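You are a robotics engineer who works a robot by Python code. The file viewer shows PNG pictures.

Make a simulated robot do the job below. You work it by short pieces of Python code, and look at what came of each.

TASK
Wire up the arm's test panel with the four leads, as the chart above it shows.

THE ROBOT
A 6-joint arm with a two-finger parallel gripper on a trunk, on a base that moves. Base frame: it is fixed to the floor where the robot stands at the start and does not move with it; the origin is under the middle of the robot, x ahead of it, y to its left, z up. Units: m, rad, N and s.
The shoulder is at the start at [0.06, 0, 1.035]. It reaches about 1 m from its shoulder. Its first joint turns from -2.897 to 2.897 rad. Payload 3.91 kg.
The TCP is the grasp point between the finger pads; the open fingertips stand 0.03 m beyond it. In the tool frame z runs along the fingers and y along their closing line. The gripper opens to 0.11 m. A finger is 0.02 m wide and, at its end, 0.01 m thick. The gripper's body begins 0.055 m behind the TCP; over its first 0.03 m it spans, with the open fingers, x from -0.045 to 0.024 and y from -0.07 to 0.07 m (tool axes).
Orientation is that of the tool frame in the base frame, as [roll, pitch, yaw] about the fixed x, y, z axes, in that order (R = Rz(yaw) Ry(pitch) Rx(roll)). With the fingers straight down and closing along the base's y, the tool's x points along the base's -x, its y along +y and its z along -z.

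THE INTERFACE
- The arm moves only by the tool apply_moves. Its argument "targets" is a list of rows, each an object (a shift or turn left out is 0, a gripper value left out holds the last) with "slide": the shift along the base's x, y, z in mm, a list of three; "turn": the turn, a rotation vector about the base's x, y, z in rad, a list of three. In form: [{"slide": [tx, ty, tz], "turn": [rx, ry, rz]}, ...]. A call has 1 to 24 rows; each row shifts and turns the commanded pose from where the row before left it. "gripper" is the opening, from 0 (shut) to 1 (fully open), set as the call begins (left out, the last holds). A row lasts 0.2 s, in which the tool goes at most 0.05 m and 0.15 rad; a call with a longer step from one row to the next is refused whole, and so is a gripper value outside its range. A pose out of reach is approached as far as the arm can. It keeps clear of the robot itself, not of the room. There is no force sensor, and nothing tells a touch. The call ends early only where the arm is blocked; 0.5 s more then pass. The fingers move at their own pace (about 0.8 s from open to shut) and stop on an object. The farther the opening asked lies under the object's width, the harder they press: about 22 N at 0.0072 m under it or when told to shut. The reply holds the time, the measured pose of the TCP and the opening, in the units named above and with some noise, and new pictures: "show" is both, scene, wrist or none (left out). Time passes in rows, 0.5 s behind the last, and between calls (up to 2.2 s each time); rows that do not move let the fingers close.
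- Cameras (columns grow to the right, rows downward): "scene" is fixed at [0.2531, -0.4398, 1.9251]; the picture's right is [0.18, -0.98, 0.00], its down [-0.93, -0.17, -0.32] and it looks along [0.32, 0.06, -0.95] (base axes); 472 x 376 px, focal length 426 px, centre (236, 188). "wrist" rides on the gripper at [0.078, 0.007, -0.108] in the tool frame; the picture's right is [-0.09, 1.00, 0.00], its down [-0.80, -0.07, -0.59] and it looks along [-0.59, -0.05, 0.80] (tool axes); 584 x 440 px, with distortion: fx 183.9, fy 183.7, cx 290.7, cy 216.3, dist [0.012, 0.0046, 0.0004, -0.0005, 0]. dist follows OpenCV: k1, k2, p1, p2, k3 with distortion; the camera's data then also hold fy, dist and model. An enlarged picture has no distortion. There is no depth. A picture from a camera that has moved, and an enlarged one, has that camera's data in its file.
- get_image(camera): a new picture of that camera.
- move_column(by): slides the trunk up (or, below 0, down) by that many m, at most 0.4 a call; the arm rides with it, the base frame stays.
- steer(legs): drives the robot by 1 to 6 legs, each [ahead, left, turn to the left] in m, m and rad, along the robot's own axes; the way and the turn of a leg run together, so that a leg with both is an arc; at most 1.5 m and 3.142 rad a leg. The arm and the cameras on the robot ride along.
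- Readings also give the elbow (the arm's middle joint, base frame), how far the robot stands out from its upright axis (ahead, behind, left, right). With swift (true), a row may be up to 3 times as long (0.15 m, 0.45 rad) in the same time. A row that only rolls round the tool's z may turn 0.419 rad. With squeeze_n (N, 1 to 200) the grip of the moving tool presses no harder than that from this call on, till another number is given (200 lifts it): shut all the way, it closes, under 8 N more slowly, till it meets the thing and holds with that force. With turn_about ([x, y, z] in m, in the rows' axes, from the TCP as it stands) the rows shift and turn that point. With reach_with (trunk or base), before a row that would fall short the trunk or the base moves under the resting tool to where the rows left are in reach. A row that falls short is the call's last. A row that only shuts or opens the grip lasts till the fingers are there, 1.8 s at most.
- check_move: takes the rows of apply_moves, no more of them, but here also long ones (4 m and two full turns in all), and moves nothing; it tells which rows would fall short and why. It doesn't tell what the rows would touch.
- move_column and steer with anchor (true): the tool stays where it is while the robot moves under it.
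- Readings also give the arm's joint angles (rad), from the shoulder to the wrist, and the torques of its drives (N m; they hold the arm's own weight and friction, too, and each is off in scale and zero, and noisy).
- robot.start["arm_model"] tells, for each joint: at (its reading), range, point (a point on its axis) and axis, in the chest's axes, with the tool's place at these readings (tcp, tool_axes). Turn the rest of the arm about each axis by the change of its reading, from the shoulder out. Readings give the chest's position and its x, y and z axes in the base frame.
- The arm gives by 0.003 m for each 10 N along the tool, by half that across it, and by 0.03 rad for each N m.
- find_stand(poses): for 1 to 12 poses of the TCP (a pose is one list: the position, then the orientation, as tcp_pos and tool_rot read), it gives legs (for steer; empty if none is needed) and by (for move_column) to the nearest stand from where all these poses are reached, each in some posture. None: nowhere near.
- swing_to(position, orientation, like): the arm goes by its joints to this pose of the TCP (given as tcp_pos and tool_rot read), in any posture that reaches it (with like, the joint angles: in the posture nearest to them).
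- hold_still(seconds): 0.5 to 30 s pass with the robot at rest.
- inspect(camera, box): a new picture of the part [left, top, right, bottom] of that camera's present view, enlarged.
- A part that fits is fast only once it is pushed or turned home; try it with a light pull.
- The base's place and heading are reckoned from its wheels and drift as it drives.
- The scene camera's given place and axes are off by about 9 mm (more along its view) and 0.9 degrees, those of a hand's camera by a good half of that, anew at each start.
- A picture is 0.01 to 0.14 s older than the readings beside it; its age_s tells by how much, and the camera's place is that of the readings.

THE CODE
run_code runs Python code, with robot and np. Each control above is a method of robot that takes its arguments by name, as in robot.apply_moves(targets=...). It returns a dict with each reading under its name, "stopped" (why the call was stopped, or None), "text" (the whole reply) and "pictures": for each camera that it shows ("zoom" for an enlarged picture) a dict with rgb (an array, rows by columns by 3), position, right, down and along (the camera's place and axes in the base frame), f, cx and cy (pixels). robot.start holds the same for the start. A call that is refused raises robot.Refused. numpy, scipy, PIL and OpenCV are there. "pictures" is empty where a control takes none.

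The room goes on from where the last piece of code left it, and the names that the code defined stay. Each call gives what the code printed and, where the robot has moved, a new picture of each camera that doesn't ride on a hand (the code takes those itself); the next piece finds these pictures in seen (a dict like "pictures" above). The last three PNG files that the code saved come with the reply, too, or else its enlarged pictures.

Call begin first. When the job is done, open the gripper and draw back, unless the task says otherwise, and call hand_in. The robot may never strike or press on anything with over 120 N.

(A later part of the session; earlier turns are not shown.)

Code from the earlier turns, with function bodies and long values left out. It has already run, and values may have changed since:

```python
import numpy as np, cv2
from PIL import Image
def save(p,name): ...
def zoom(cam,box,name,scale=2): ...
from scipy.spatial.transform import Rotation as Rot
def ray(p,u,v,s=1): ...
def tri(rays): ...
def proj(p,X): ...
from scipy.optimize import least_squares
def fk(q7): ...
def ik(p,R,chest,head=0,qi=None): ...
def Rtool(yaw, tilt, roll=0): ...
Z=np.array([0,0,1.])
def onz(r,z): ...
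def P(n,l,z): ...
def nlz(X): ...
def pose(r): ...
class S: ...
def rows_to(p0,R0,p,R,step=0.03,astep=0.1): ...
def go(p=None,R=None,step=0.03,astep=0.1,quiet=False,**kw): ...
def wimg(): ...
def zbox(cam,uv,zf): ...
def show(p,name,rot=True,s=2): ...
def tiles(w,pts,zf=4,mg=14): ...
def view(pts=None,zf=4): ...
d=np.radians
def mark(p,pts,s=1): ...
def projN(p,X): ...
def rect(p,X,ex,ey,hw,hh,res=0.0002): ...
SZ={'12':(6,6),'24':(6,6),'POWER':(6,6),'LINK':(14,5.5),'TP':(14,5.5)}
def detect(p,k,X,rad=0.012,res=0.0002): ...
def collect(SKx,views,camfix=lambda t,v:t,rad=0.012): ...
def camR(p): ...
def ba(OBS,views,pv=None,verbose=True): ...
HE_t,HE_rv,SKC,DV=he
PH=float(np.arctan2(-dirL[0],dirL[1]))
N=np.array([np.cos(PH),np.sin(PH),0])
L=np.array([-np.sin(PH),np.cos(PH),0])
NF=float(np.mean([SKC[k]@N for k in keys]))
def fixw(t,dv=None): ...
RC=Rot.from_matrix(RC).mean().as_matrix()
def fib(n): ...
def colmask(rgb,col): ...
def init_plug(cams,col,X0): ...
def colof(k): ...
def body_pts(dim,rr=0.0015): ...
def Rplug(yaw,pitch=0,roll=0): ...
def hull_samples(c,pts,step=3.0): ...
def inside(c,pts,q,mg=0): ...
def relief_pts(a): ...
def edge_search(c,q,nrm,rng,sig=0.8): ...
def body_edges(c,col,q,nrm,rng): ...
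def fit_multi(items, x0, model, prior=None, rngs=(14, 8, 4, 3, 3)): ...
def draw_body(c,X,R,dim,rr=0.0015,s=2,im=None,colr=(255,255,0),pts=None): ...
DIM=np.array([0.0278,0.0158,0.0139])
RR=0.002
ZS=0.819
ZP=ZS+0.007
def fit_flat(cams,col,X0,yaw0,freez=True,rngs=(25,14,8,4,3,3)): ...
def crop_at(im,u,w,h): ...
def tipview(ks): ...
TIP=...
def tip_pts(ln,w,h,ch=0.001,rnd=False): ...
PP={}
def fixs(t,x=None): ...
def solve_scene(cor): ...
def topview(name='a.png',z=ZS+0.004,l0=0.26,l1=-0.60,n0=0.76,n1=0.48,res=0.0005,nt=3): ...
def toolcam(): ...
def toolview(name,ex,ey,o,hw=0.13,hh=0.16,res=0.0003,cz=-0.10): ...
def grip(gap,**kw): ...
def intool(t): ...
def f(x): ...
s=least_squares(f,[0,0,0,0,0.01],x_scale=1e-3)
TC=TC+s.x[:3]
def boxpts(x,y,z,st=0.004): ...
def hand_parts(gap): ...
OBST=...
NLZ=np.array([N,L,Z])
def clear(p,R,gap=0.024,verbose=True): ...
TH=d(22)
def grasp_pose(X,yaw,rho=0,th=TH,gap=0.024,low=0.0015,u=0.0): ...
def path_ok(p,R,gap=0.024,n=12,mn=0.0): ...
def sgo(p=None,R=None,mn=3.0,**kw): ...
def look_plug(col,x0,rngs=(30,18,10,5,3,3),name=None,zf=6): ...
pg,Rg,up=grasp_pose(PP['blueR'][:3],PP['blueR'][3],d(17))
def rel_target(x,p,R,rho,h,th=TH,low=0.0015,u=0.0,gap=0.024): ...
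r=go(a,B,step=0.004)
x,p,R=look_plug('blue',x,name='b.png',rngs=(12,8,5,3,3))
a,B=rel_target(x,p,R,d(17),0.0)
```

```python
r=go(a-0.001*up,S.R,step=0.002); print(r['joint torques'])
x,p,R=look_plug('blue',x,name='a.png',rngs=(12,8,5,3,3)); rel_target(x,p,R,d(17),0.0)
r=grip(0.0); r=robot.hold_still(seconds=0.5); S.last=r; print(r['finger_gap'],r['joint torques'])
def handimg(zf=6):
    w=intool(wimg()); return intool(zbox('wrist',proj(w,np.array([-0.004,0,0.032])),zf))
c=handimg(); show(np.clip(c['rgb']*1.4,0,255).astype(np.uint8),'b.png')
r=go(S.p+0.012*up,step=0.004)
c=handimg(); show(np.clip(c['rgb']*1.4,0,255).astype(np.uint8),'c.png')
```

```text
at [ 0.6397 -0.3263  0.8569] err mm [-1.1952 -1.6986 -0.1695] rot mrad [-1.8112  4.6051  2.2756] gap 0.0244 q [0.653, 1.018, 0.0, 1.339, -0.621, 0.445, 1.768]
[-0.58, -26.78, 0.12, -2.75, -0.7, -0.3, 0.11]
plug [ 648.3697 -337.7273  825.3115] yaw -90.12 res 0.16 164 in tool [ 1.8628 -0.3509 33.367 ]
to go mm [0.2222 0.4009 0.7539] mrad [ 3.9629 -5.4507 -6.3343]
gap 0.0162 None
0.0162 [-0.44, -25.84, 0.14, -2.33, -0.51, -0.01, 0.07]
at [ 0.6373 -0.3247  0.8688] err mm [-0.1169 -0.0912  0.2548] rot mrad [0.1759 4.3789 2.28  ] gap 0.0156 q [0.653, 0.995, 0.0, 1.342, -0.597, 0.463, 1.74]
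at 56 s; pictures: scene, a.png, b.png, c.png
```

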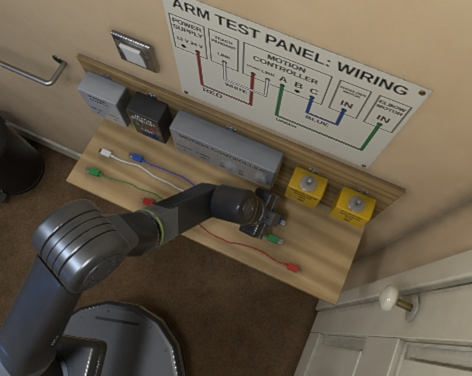

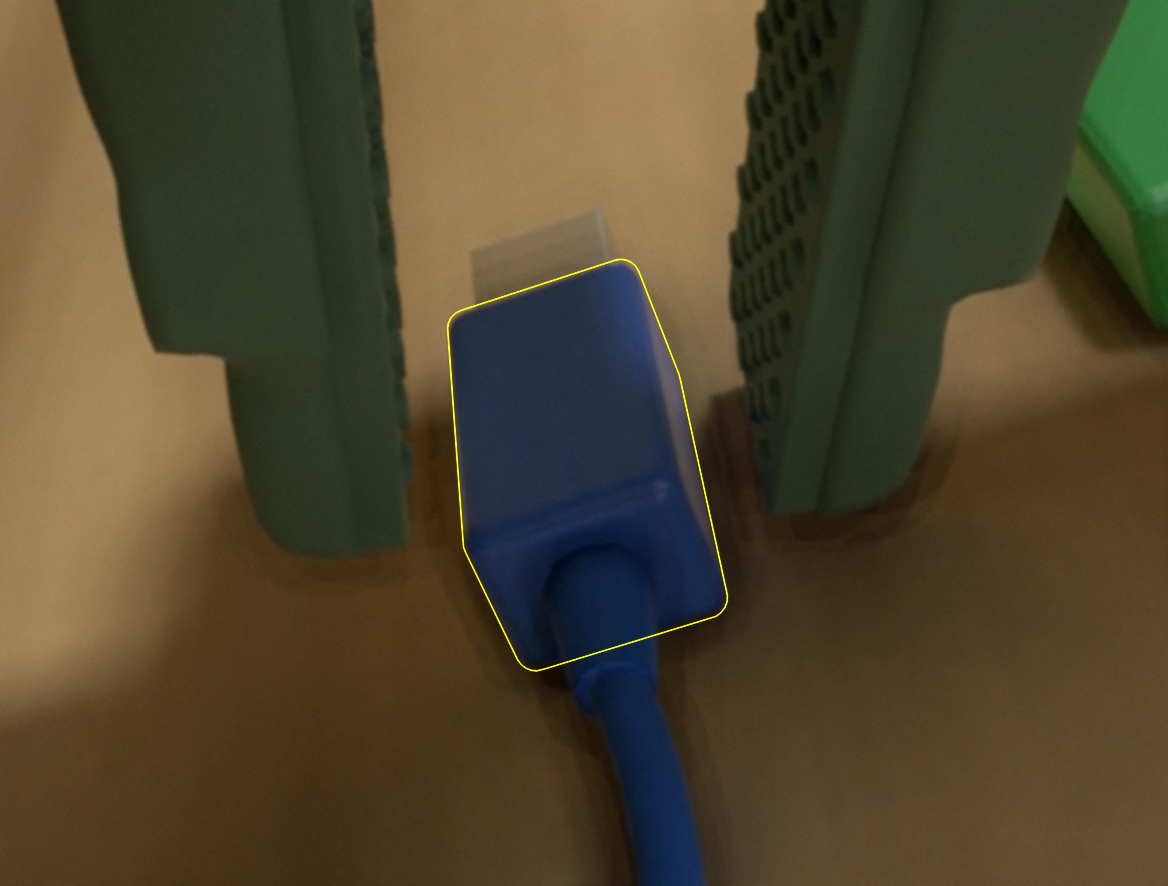

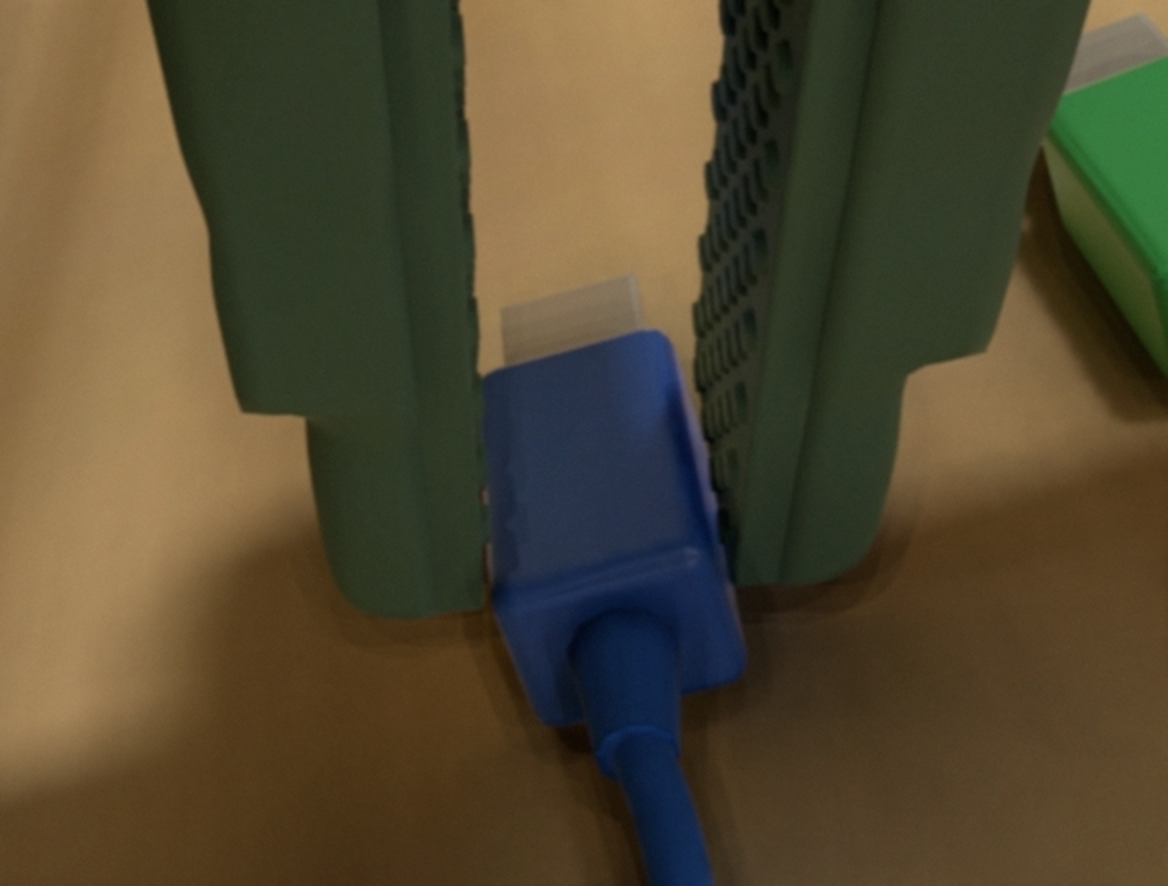

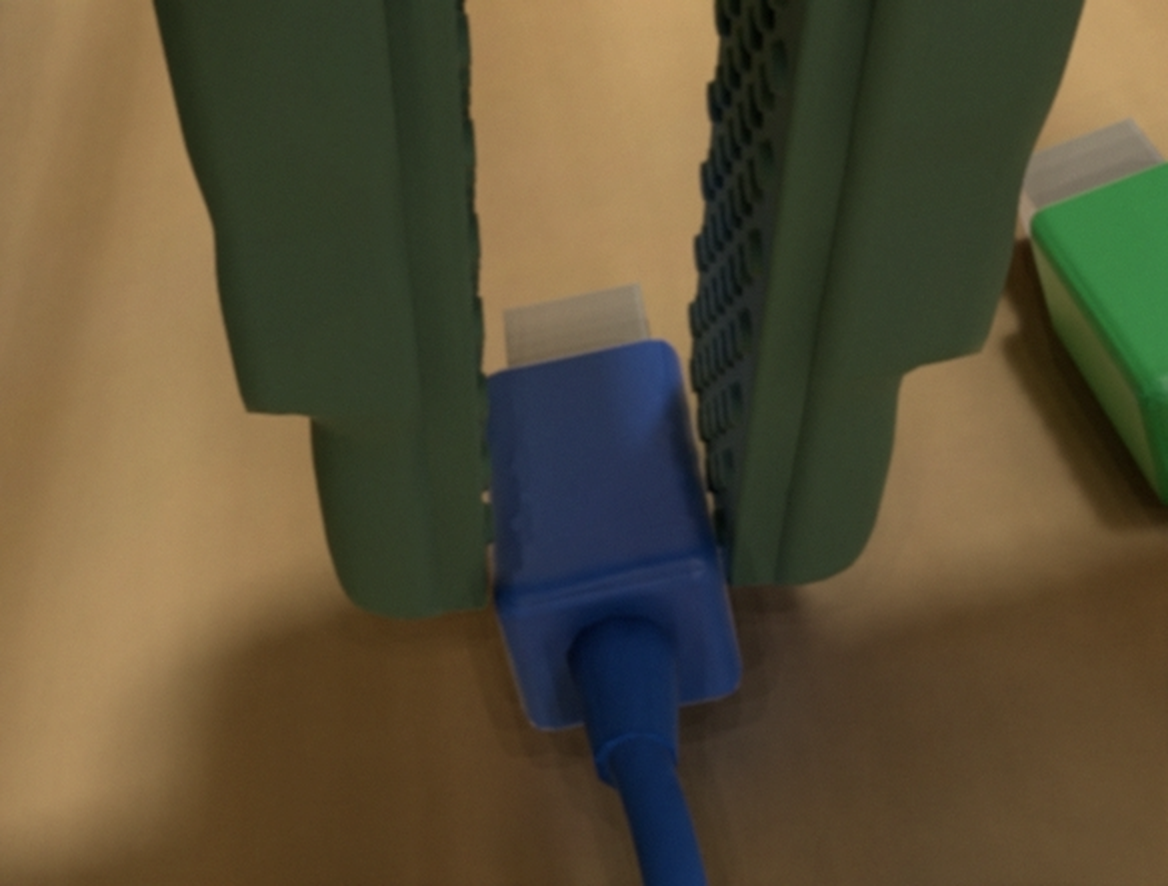

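```python
def Rin(th): return Rtool(0,th).T   # plug axes in the tool frame for a square grasp
def fit_hand(c,col,x0=None,th=TH,rngs=(30,18,10,5,3,3),name=None,square=False,verbose=True):
    g=S.last['finger_gap']/2
    fl=boxpts((-.011,.011),(g-.0003,g+.017),(-.055,.031),0.05)
    c['occ']=lambda q:inside(c,fl,q,3)
    if x0 is None: x0=np.array([0.001,0,0.029,0,0,0])
    sr=0.004 if square else 0.2
    pr=lambda x:np.array([x[1]/(0.0003 if square else 0.003),x[3]/sr,x[4]/0.1,x[5]/sr])
    x,s,corr=fit_multi([(0,col,c)],x0,lambda x,k:(x[:3],Rin(th)@Rplug(x[5],x[4],x[3]),DIM,RR),pr,rngs)
    Rp=Rin(th)@Rplug(x[5],x[4],x[3])
    if verbose: print('in hand mm',x[:3]*1000,'roll,pitch,yaw deg',np.degrees(x[3:]),'res',round(np.median(np.abs(s.fun)),2),len(s.fun))
    if name:
        im=draw_body(c,x[:3],Rp,DIM); im=draw_body(c,x[:3],Rp,DIM,im=im,pts=tip_pts(*TIP[col]),colr=(0,180,180))
        Image.fromarray(np.rot90(np.clip(im*1.4,0,255).astype(np.uint8),2)).save(name)
    return x,Rp
xh,Rh=fit_hand(c,'blue',np.array([0.0015,0,0.033,d(-8),0,0]),name='a.png')
def tool_for(X,Rp,xh,Rh):
    R=Rp@Rh.T; return X-R@xh[:3],R
a,B=tool_for(P(0.642,-0.44,ZP+0.001),Rplug(PH-d(45)),xh,Rh); print(nlz(a)); clear(a,B,0.024);
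```

```text
in hand mm [ 2.0779 -0.7238 33.6189] roll,pitch,yaw deg [-8.6269  0.5435 -0.4788] res 0.2 124
[ 0.6313 -0.4352  0.8586]
[(5.0, 'fing', 'shelf'), (23.3, 'rail', 'boxes'), (24.9, 'hous', 'boxes'), (31.4, 'bump', 'boxes')]
at 56 s; pictures: a.png
```

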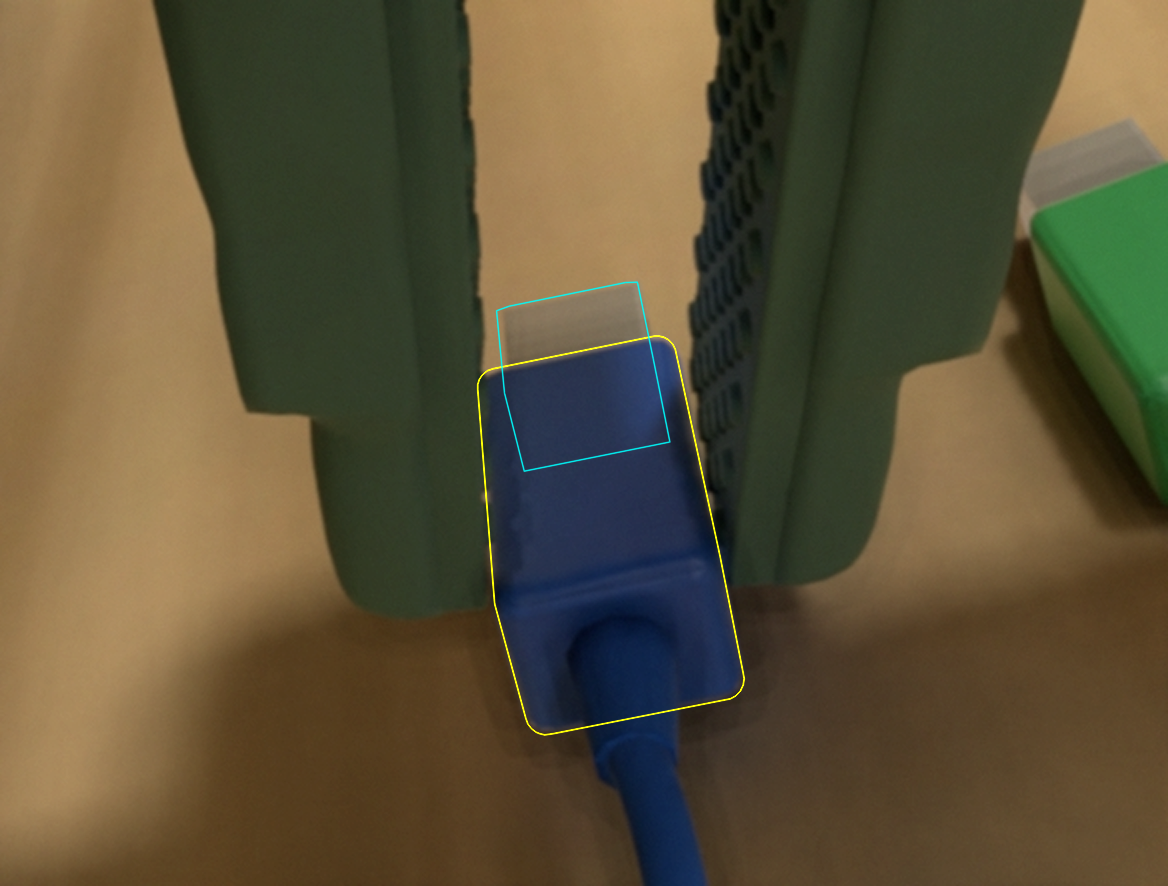

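```python
sgo(S.p+0.005*up,step=0.005)
sgo(S.p-0.06*L,step=0.008)
sgo(a+0.016*Z,B,step=0.008,astep=0.06)
c=handimg(); xh,Rh=fit_hand(c,'blue',xh,name='a.png',rngs=(12,8,5,3,3))
show(wimg(),'b.png')
```

```text
at [ 0.6354 -0.3251  0.8733] err mm [-0.5097 -0.5105 -0.0267] rot mrad [0.1759 4.3789 2.28  ] gap 0.0156 q [0.654, 0.984, 0.0, 1.347, -0.592, 0.464, 1.735]
at [ 0.635  -0.3866  0.8724] err mm [-0.8827 -1.9654 -0.9267] rot mrad [1.3699 6.1223 5.562 ] gap 0.0156 q [0.74, 1.031, 0.0, 1.218, -0.463, 0.506, 1.524]
at [ 0.6331 -0.4364  0.8757] err mm [ 1.8258 -1.2281  1.1185] rot mrad [ 0.1364  2.8758 -1.5183] gap 0.0156 q [0.876, 1.073, 0.0, 0.988, 0.108, 0.667, 0.138]
in hand mm [ 2.3297 -0.7845 33.1254] roll,pitch,yaw deg [-9.0912  0.7068 -1.4099] res 0.17 125
at 62 s; pictures: scene, a.png, b.png
```

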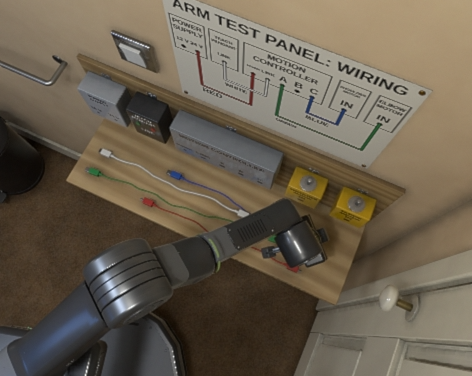

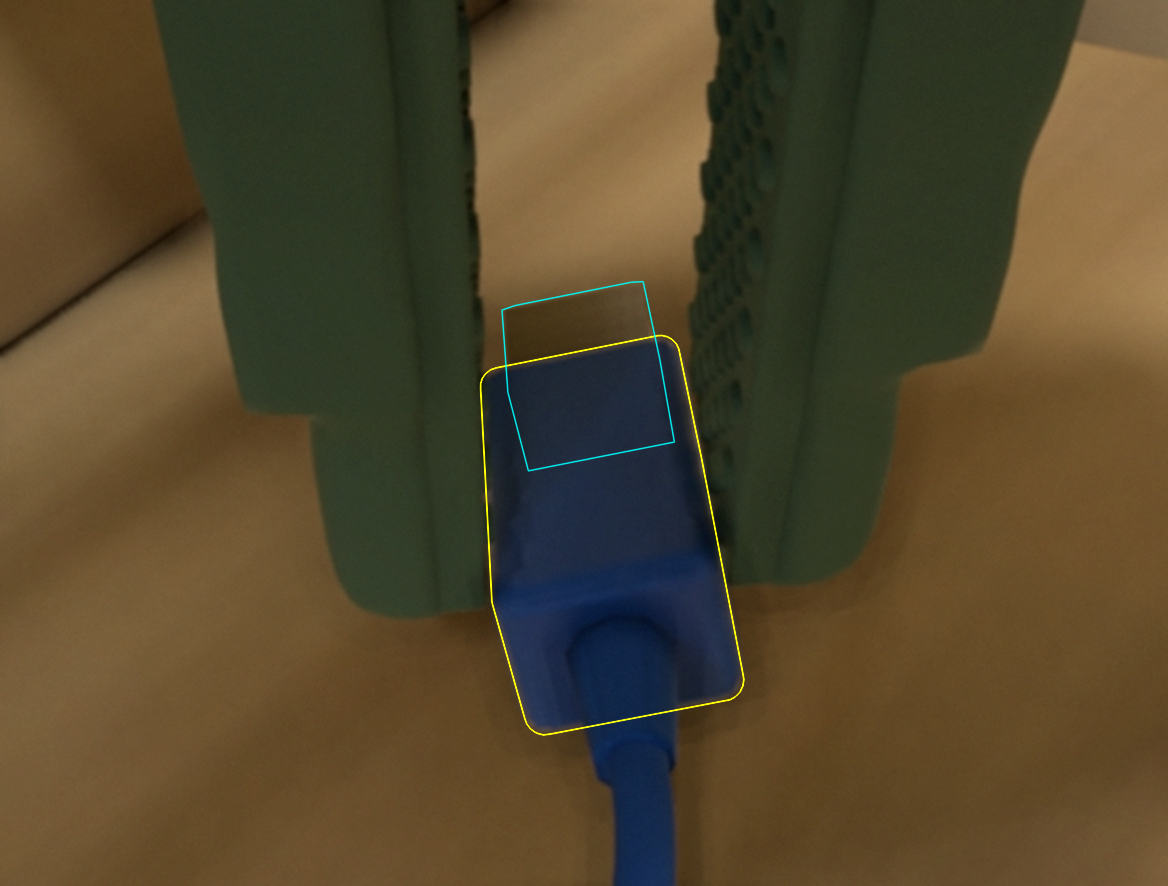

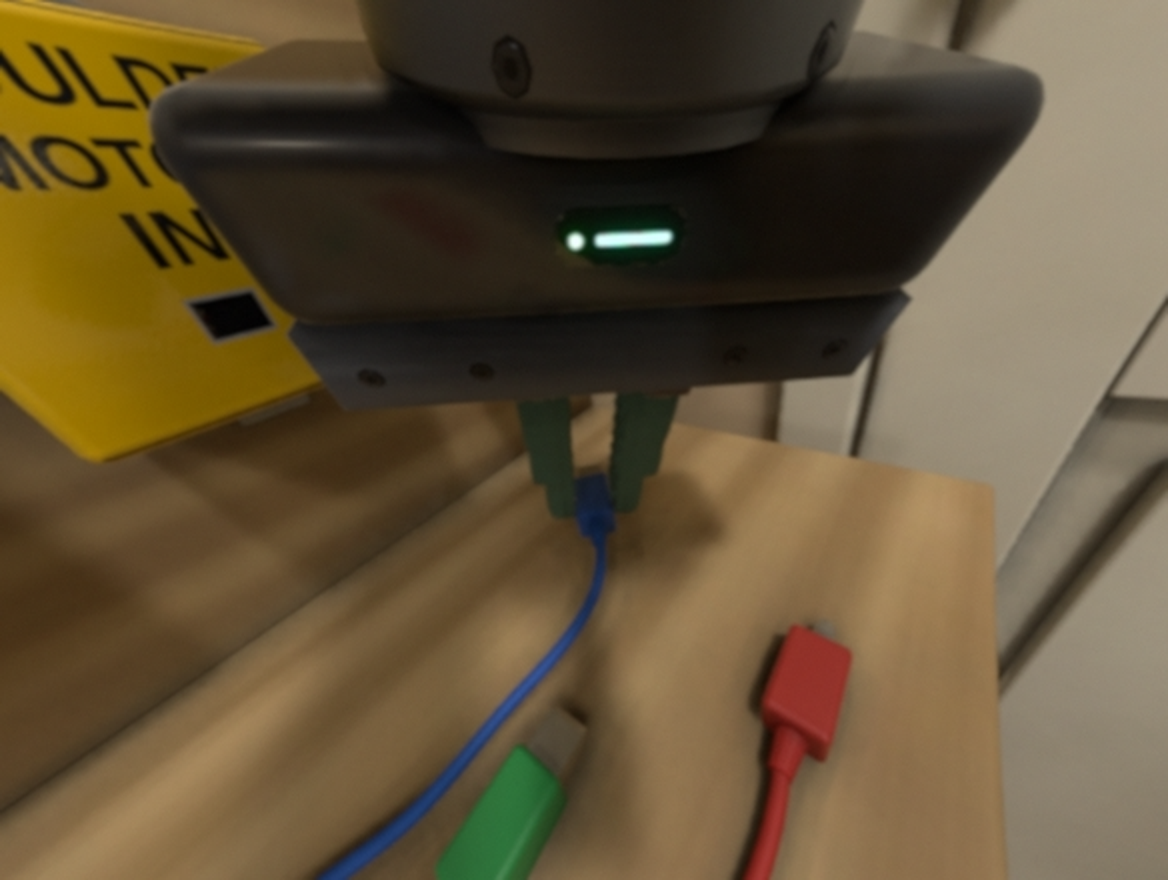

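```python
sgo(S.p-0.035*L,step=0.008)
a,B=tool_for(P(0.642,-0.462,ZP+0.0005),Rplug(PH-d(45)),xh,Rh)
sgo(a+0.008*Z,B,step=0.006)
p,R,w=toolcam(); print('plug centre',nlz(p+R@xh[:3]))
r=go(a,B,step=0.003); print(r['joint torques'])
p,R,w=toolcam(); print('plug centre',nlz(p+R@xh[:3]))
grip(0.024)
x=np.r_[P(0.642,-0.462,ZP),PH-d(45)]
x,p,R=look_plug('blue',x,name='a.png')
```

```text
at [ 0.6317 -0.4711  0.8748] err mm [ 0.3865 -0.9518  0.2185] rot mrad [ 0.7532  2.1873 -0.1391] gap 0.0156 q [0.92, 1.119, 0.0, 0.887, 0.126, 0.728, 0.091]
at [ 0.6312 -0.4577  0.8658] err mm [-0.1169 -0.1362  0.1541] rot mrad [ 1.1151  6.1141 -3.466 ] gap 0.0156 q [0.908, 1.115, 0.0, 0.922, 0.141, 0.693, 0.075]
plug centre [ 0.6399 -0.4646  0.8336]
at [ 0.631  -0.4582  0.8595] err mm [-0.2958 -0.6031  1.8541] rot mrad [ 2.8781  2.7154 -1.9361] gap 0.0155 q [0.908, 1.126, 0.0, 0.922, 0.147, 0.682, 0.07]
[-0.48, -28.46, 0.17, -2.98, -0.72, -0.19, 0.09]
plug centre [ 0.6388 -0.4644  0.8276]
gap 0.0246 None
plug [ 640.1196 -464.2884  825.7707] yaw -39.85 res 1.26 49 in tool [ 2.0542 -0.8627 33.6947]
at 66 s; pictures: scene, a.png
```

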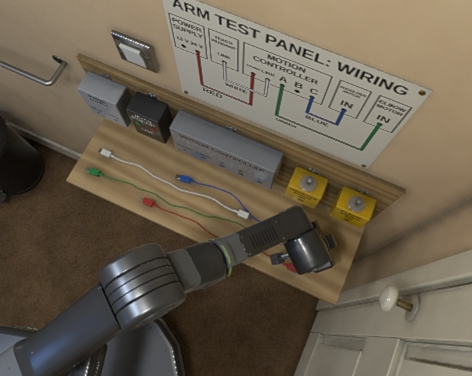

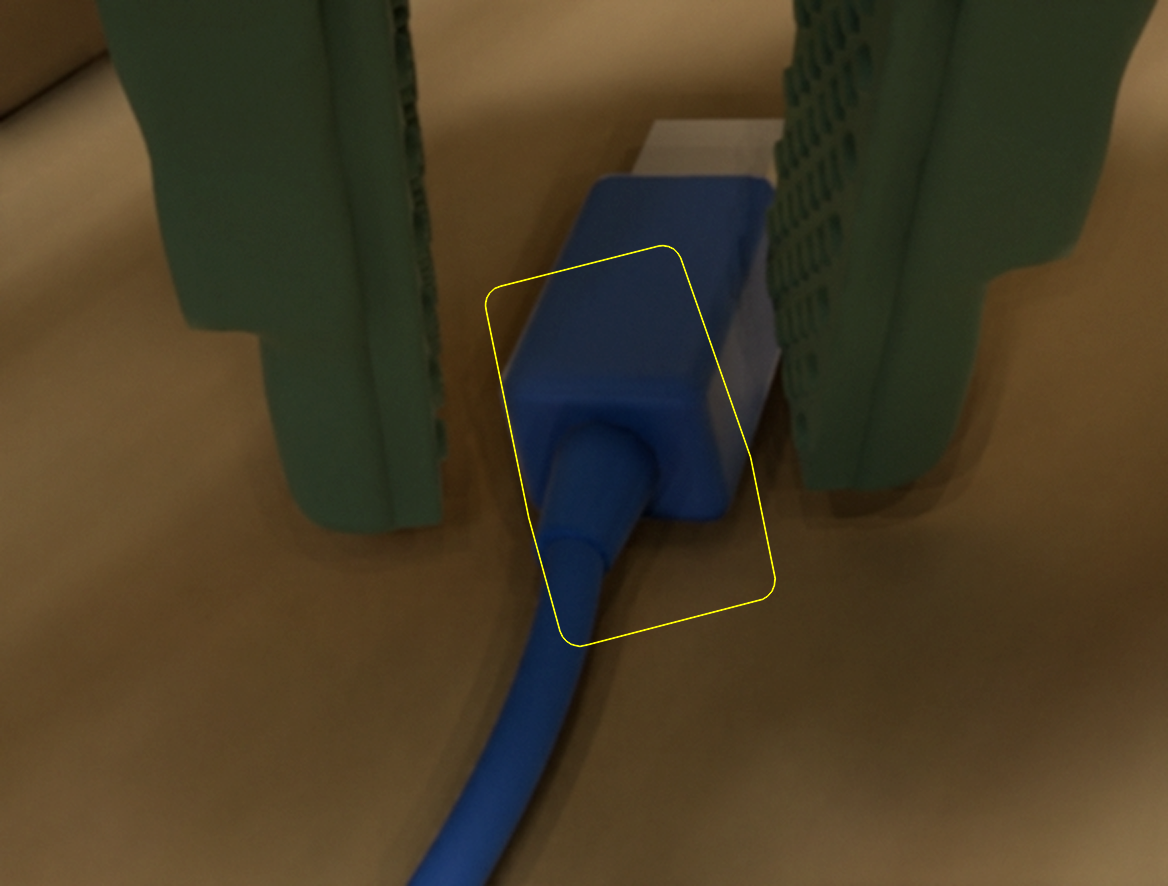

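```python
x=np.r_[P(0.642,-0.473,ZP),PH-d(65)]
x,p,R=look_plug('blue',x,name='a.png')
for yw in (45,50,55,60):
    pg,Rg,up=grasp_pose(x[:3],PH-d(yw),0); print(yw); clear(pg,Rg)
```

```text
plug [ 644.3033 -473.4605  826.8002] yaw -64.97 res 0.25 120 in tool [-7.2025 -4.387  35.836 ]
45
[(1.5, 'fing', 'shelf'), (10.1, 'hous', 'boxes'), (12.3, 'rail', 'boxes'), (18.6, 'bump', 'boxes')]
50
[(1.5, 'fing', 'shelf'), (5.6, 'hous', 'boxes'), (8.3, 'rail', 'boxes'), (18.0, 'bump', 'boxes')]
55
[(1.5, 'fing', 'shelf'), (1.5, 'hous', 'boxes'), (4.7, 'rail', 'boxes'), (17.6, 'bump', 'boxes')]
60
[(-2.5, 'hous', 'boxes'), (1.2, 'rail', 'boxes'), (1.5, 'fing', 'shelf'), (16.0, 'wrist', 'boxes')]
at 66 s; pictures: a.png
```

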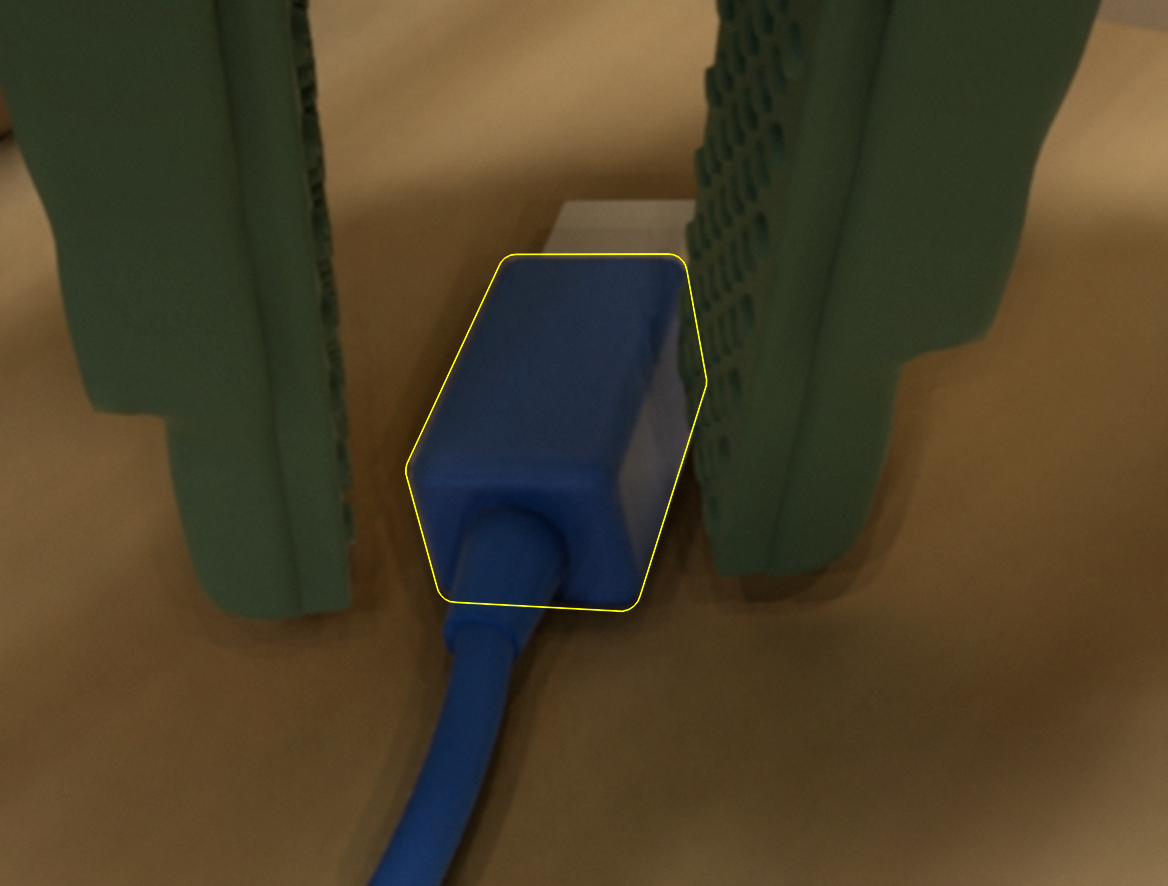

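```python
xt=x.copy(); xt[3]=PH-d(50); xt[:3]-=0.002*N
a,B=rel_target(xt,p,R,0,0.0015); sgo(a,B,step=0.003,astep=0.04,mn=0.5)
x,p,R=look_plug('blue',x,name='a.png')
xt=x.copy(); xt[3]=PH-d(50); rel_target(xt,p,R,0,0.0);
```

```text
to go mm [ 5.8455 -5.271  -3.026 ] mrad [ -98.1611  123.1378 -107.7132]
at [ 0.6368 -0.4629  0.8528] err mm [-0.3343 -0.0202 -1.8199] rot mrad [-0.9916  3.0071  6.8638] gap 0.0244 q [0.853, 1.159, 0.0, 0.913, -0.173, 0.705, 0.4]
plug [ 645.111  -476.1888  826.9147] yaw -70.69 res 0.41 141 in tool [-3.933  -0.4622 31.3957]
to go mm [ 2.3922 -3.5531 -1.5244] mrad [ 4.974  -1.0548 -7.859 ]
at 68 s; pictures: scene, a.png
```

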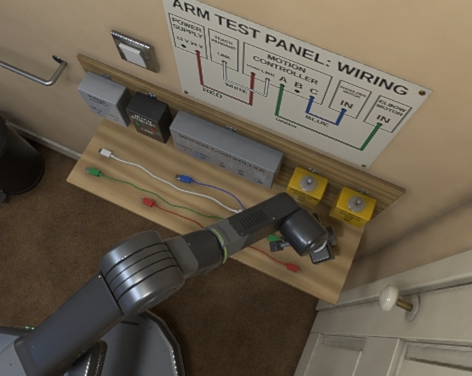

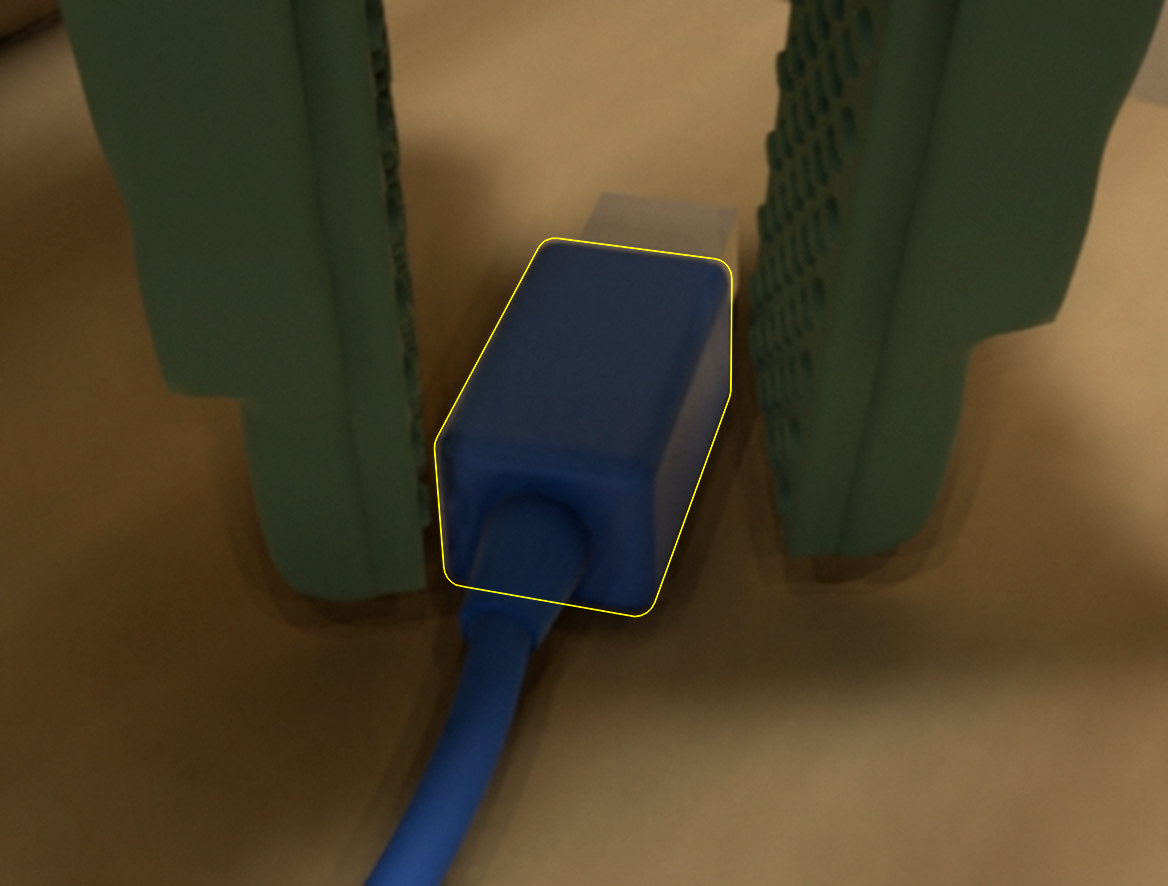

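```python
xt=x.copy(); xt[3]=PH-d(57); xt[:3]-=0.0015*N
a,B=rel_target(xt,p,R,0,0.0); r=go(a,B,step=0.002,astep=0.04); print(r['joint torques'])
x,p,R=look_plug('blue',x,name='a.png')
xt=x.copy(); xt[3]=PH-d(57); rel_target(xt,p,R,0,0.0)
r=grip(0.0); r=go(S.p+0.012*Z-0.006*N,step=0.004)
c=handimg(); xh,Rh=fit_hand(c,'blue',name='b.png')
```

```text
to go mm [ 1.9952 -2.7369 -1.5244] mrad [   4.9038   -1.3574 -130.0318]
at [ 0.6377 -0.4672  0.8534] err mm [-1.5084 -1.6245  0.3045] rot mrad [1.7607 4.7621 0.484 ] gap 0.0244 q [0.845, 1.175, 0.0, 0.892, -0.232, 0.737, 0.578]
[-0.6, -30.71, 0.13, -3.96, -0.89, -0.4, 0.09]
plug [ 642.6378 -476.778   827.1261] yaw -73.6 res 0.33 156 in tool [-2.0786  0.3556 29.2919]
to go mm [ 1.185  -1.1644 -0.3382] mrad [-2.7312  1.2941  4.9575]
gap 0.0148 None
at [ 0.6326 -0.4671  0.8647] err mm [-0.5357 -1.4973 -0.3955] rot mrad [1.7607 4.7621 0.484 ] gap 0.0148 q [0.85, 1.147, 0.0, 0.911, -0.229, 0.744, 0.569]
in hand mm [-2.1289 -0.0467 28.6027] roll,pitch,yaw deg [-0.8612 -0.3387 -0.0427] res 0.23 106
at 71 s; pictures: scene, a.png, b.png
```

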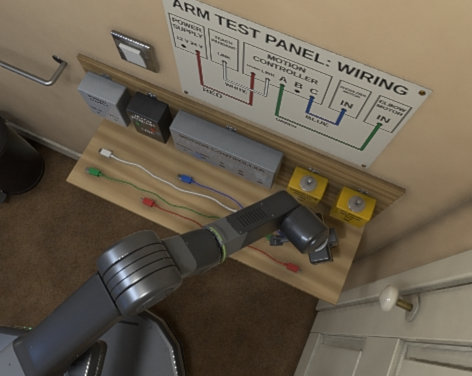

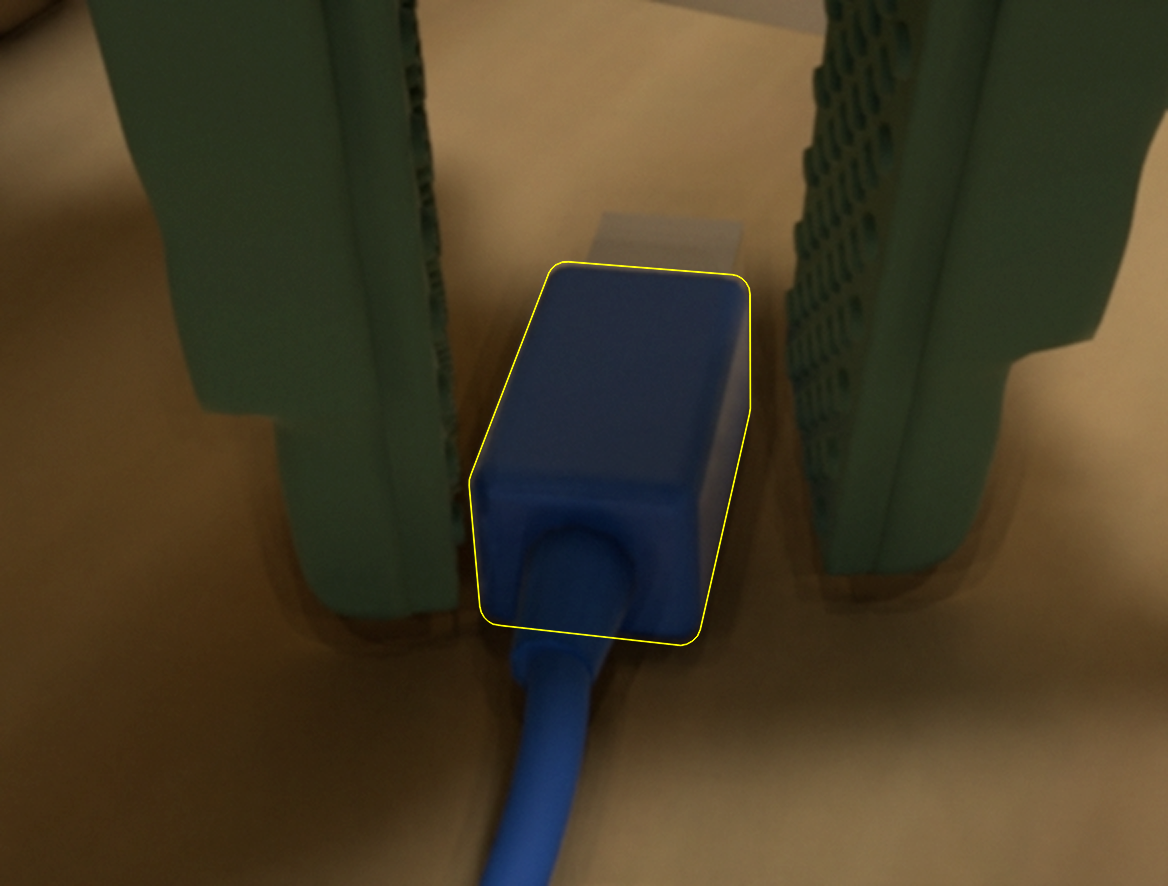

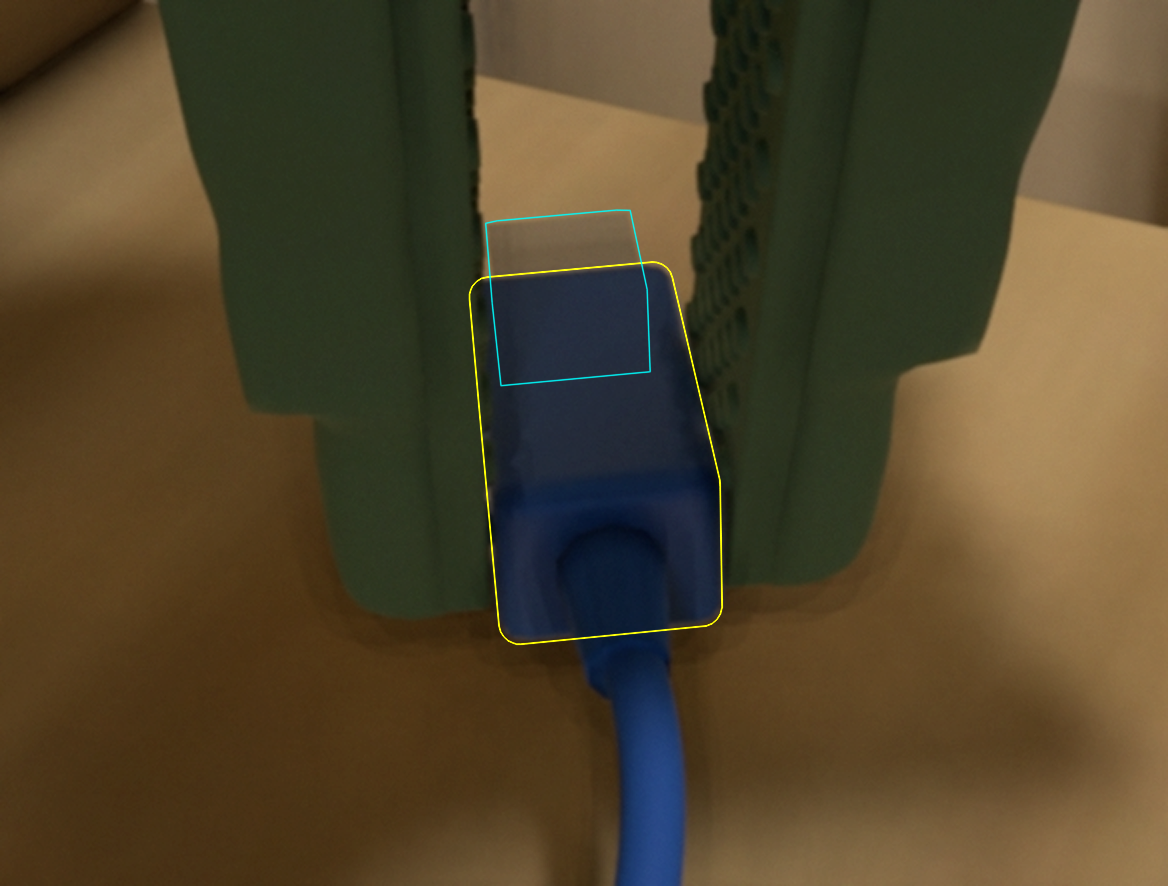

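```python
SKP={k:P(NF,SKC[k]@L,0.944) for k in SKC}
SZ.update({k:(12.8,8.7) for k in ['A','B','C','shoulder','elbow']})
def plug_go(X,yaw,**kw):
    a,B=tool_for(X,Rplug(yaw),xh,Rh); return sgo(a,B,**kw)
def look_panel(tgt,others,col,name=None,verbose=True):
    p,R,w=toolcam(); obs=[]; g=S.last['finger_gap']/2
    occ=[p+boxpts((-.011,.011),(a,b),(-.055,.031),0.05)@R.T for a,b in((g,g+.017),(-g-.017,-g))]+[p+boxpts((-.022,.022),(-.056,.056),(-.12,-.055),0.2)@R.T]
    if col: occ+=[p+(xh[:3]+tip_pts(*TIP[col])@Rh.T)@R.T,p+(xh[:3]+body_pts(DIM)@Rh.T)@R.T]
    ct=fixw(zbox('wrist',proj(w,p+R@np.array([-0.008,0,0.034])),6)); tl=[ct]
    for k in [tgt]+others:
        cs=np.array([SKP[k]+a*L*(SZ[k][0]/2000+.0003)+b*Z*(SZ[k][1]/2000+.0003) for a in(-1,1) for b in(-1,1)])
        if any(inside(ct,o,projN(ct,cs),0).any() for o in occ): continue
        c=None
        for t in tl:
            u=projN(t,cs)
            if u.min()>25 and u[:,0].max()<t['rgb'].shape[1]-25 and u[:,1].max()<t['rgb'].shape[0]-25: c=t
        if c is None: c=fixw(zbox('wrist',proj(w,SKP[k]),5)); tl.append(c)
        dt,im=detect(c,k,SKP[k],0.004,0.0001)
        if dt: obs.append((k,np.array([(dt['uv'][0]-c['cx'])/c['f'],(dt['uv'][1]-c['cy'])/c['f']]),round(dt['w'],1),round(dt['h'],1)))
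    Rc=camR(ct); pc=ct['position']
    def f(x):
        Rn=Rot.from_rotvec(x[3:]).as_matrix()@Rc; o=[]
        for k,xy,_,_ in obs:
            v=Rn.T@(SKP[k]-pc-x[:3]); o.append((v[:2]/v[2]-xy)/0.0004)
        return np.concatenate(o+[x[:3]/0.0012,x[3:]/0.002])
    s=least_squares(f,np.zeros(6),x_scale=1e-3,loss='soft_l1',f_scale=2)
    Rn=Rot.from_rotvec(s.x[3:]).as_matrix()@Rc; Rt=Rn@RC.T; pt=pc+s.x[:3]-Rt@TC
    if verbose: print('seen',[(o[0],float(o[2]),float(o[3])) for o in obs],'res',np.round(s.fun[:-6],1),'corr',nlz(s.x[:3])*1000,nlz(s.x[3:])*1000)
    return pt,Rt,intool(ct)
def tip_err(tgt,col,pt,Rt,ch=None,name=None):
    Rp=Rt@Rh; X=pt+Rt@xh[:3]; tip=X+Rp[:,0]*(0.014+TIP[col][0]); e=nlz(tip-SKP[tgt])
    rv=nlz(Rot.from_matrix(Rp@Rplug(PH).T).as_rotvec())
    print('tip-socket (N,L,z) mm',np.round(e*1000,2),'roll,pitch,yaw mrad',np.round(rv*1000,1))
    if name:
        im=cv2.resize(ch['rgb'],None,fx=4,fy=4,interpolation=cv2.INTER_CUBIC); im=np.clip(im*1.6,0,255).astype(np.uint8); raw=im.copy()
        im=draw_body(ch,xh[:3],Rh,DIM,s=4,im=im); im=draw_body(ch,xh[:3],Rh,DIM,s=4,im=im,pts=tip_pts(*TIP[col]),colr=(0,255,255))
        cs=np.array([SKP[tgt]+a*L*SZ[tgt][0]/2000+b*Z*SZ[tgt][1]/2000 for a in(-1,1) for b in(-1,1)])
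        im=draw_body(ch,np.zeros(3),np.eye(3),DIM,s=4,im=im,pts=(cs-pt)@Rt,colr=(255,0,255))
        u=projN(ch,xh[:3]+Rh[:,0]*0.012)*4
        Image.fromarray(np.hstack([np.rot90(crop_at(i,u,700,1200),2) for i in (raw,im)])).save(name)
    return e,rv
plug_go(P(0.622,-0.43,0.895),PH-d(30),step=0.012,astep=0.08)
plug_go(SKP['shoulder']-(0.027+0.022)*N,PH,step=0.012,astep=0.08)
robot.hold_still(seconds=0.5)
pt,Rt,ch=look_panel('shoulder',['C','B','elbow'],'blue')
xh0,Rh0=xh.copy(),Rh.copy(); xh,Rh=fit_hand(ch,'blue',xh,rngs=(10,5,3,3))
e,rv=tip_err('shoulder','blue',pt,Rt,ch,'a.png'); show(wimg(),'b.png')
```

```text
at [ 0.6123 -0.425   0.922 ] err mm [ 1.3333 -0.9367  1.2054] rot mrad [-3.3661  0.8413 -1.4971] gap 0.0148 q [0.867, 0.974, 0.0, 1.049, 0.051, 0.742, -0.094]
at [ 0.621  -0.3753  0.97  ] err mm [-1.4896 -0.9674  0.2054] rot mrad [-3.3312  0.0416  0.9058] gap 0.0148 q [0.855, 0.894, 0.0, 1.012, 0.264, 0.937, -0.702]
seen [('C', 12.8, 8.8), ('B', 12.8, 8.8), ('elbow', 12.8, 8.8)] res [ 0.4 -0.1 -0.4  0.  -0.   0.1] corr [ 0.9683  0.6173 -1.292 ] [-1.6277  0.3076 -0.0851]
in hand mm [-2.3444 -0.1243 28.9293] roll,pitch,yaw deg [-0.741  -0.8723 -0.099 ] res 0.28 104
tip-socket (N,L,z) mm [-23.78  -3.19  -0.54] roll,pitch,yaw mrad [-1.9 -8.2 -2. ]
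at 75 s; pictures: scene, a.png, b.png
```

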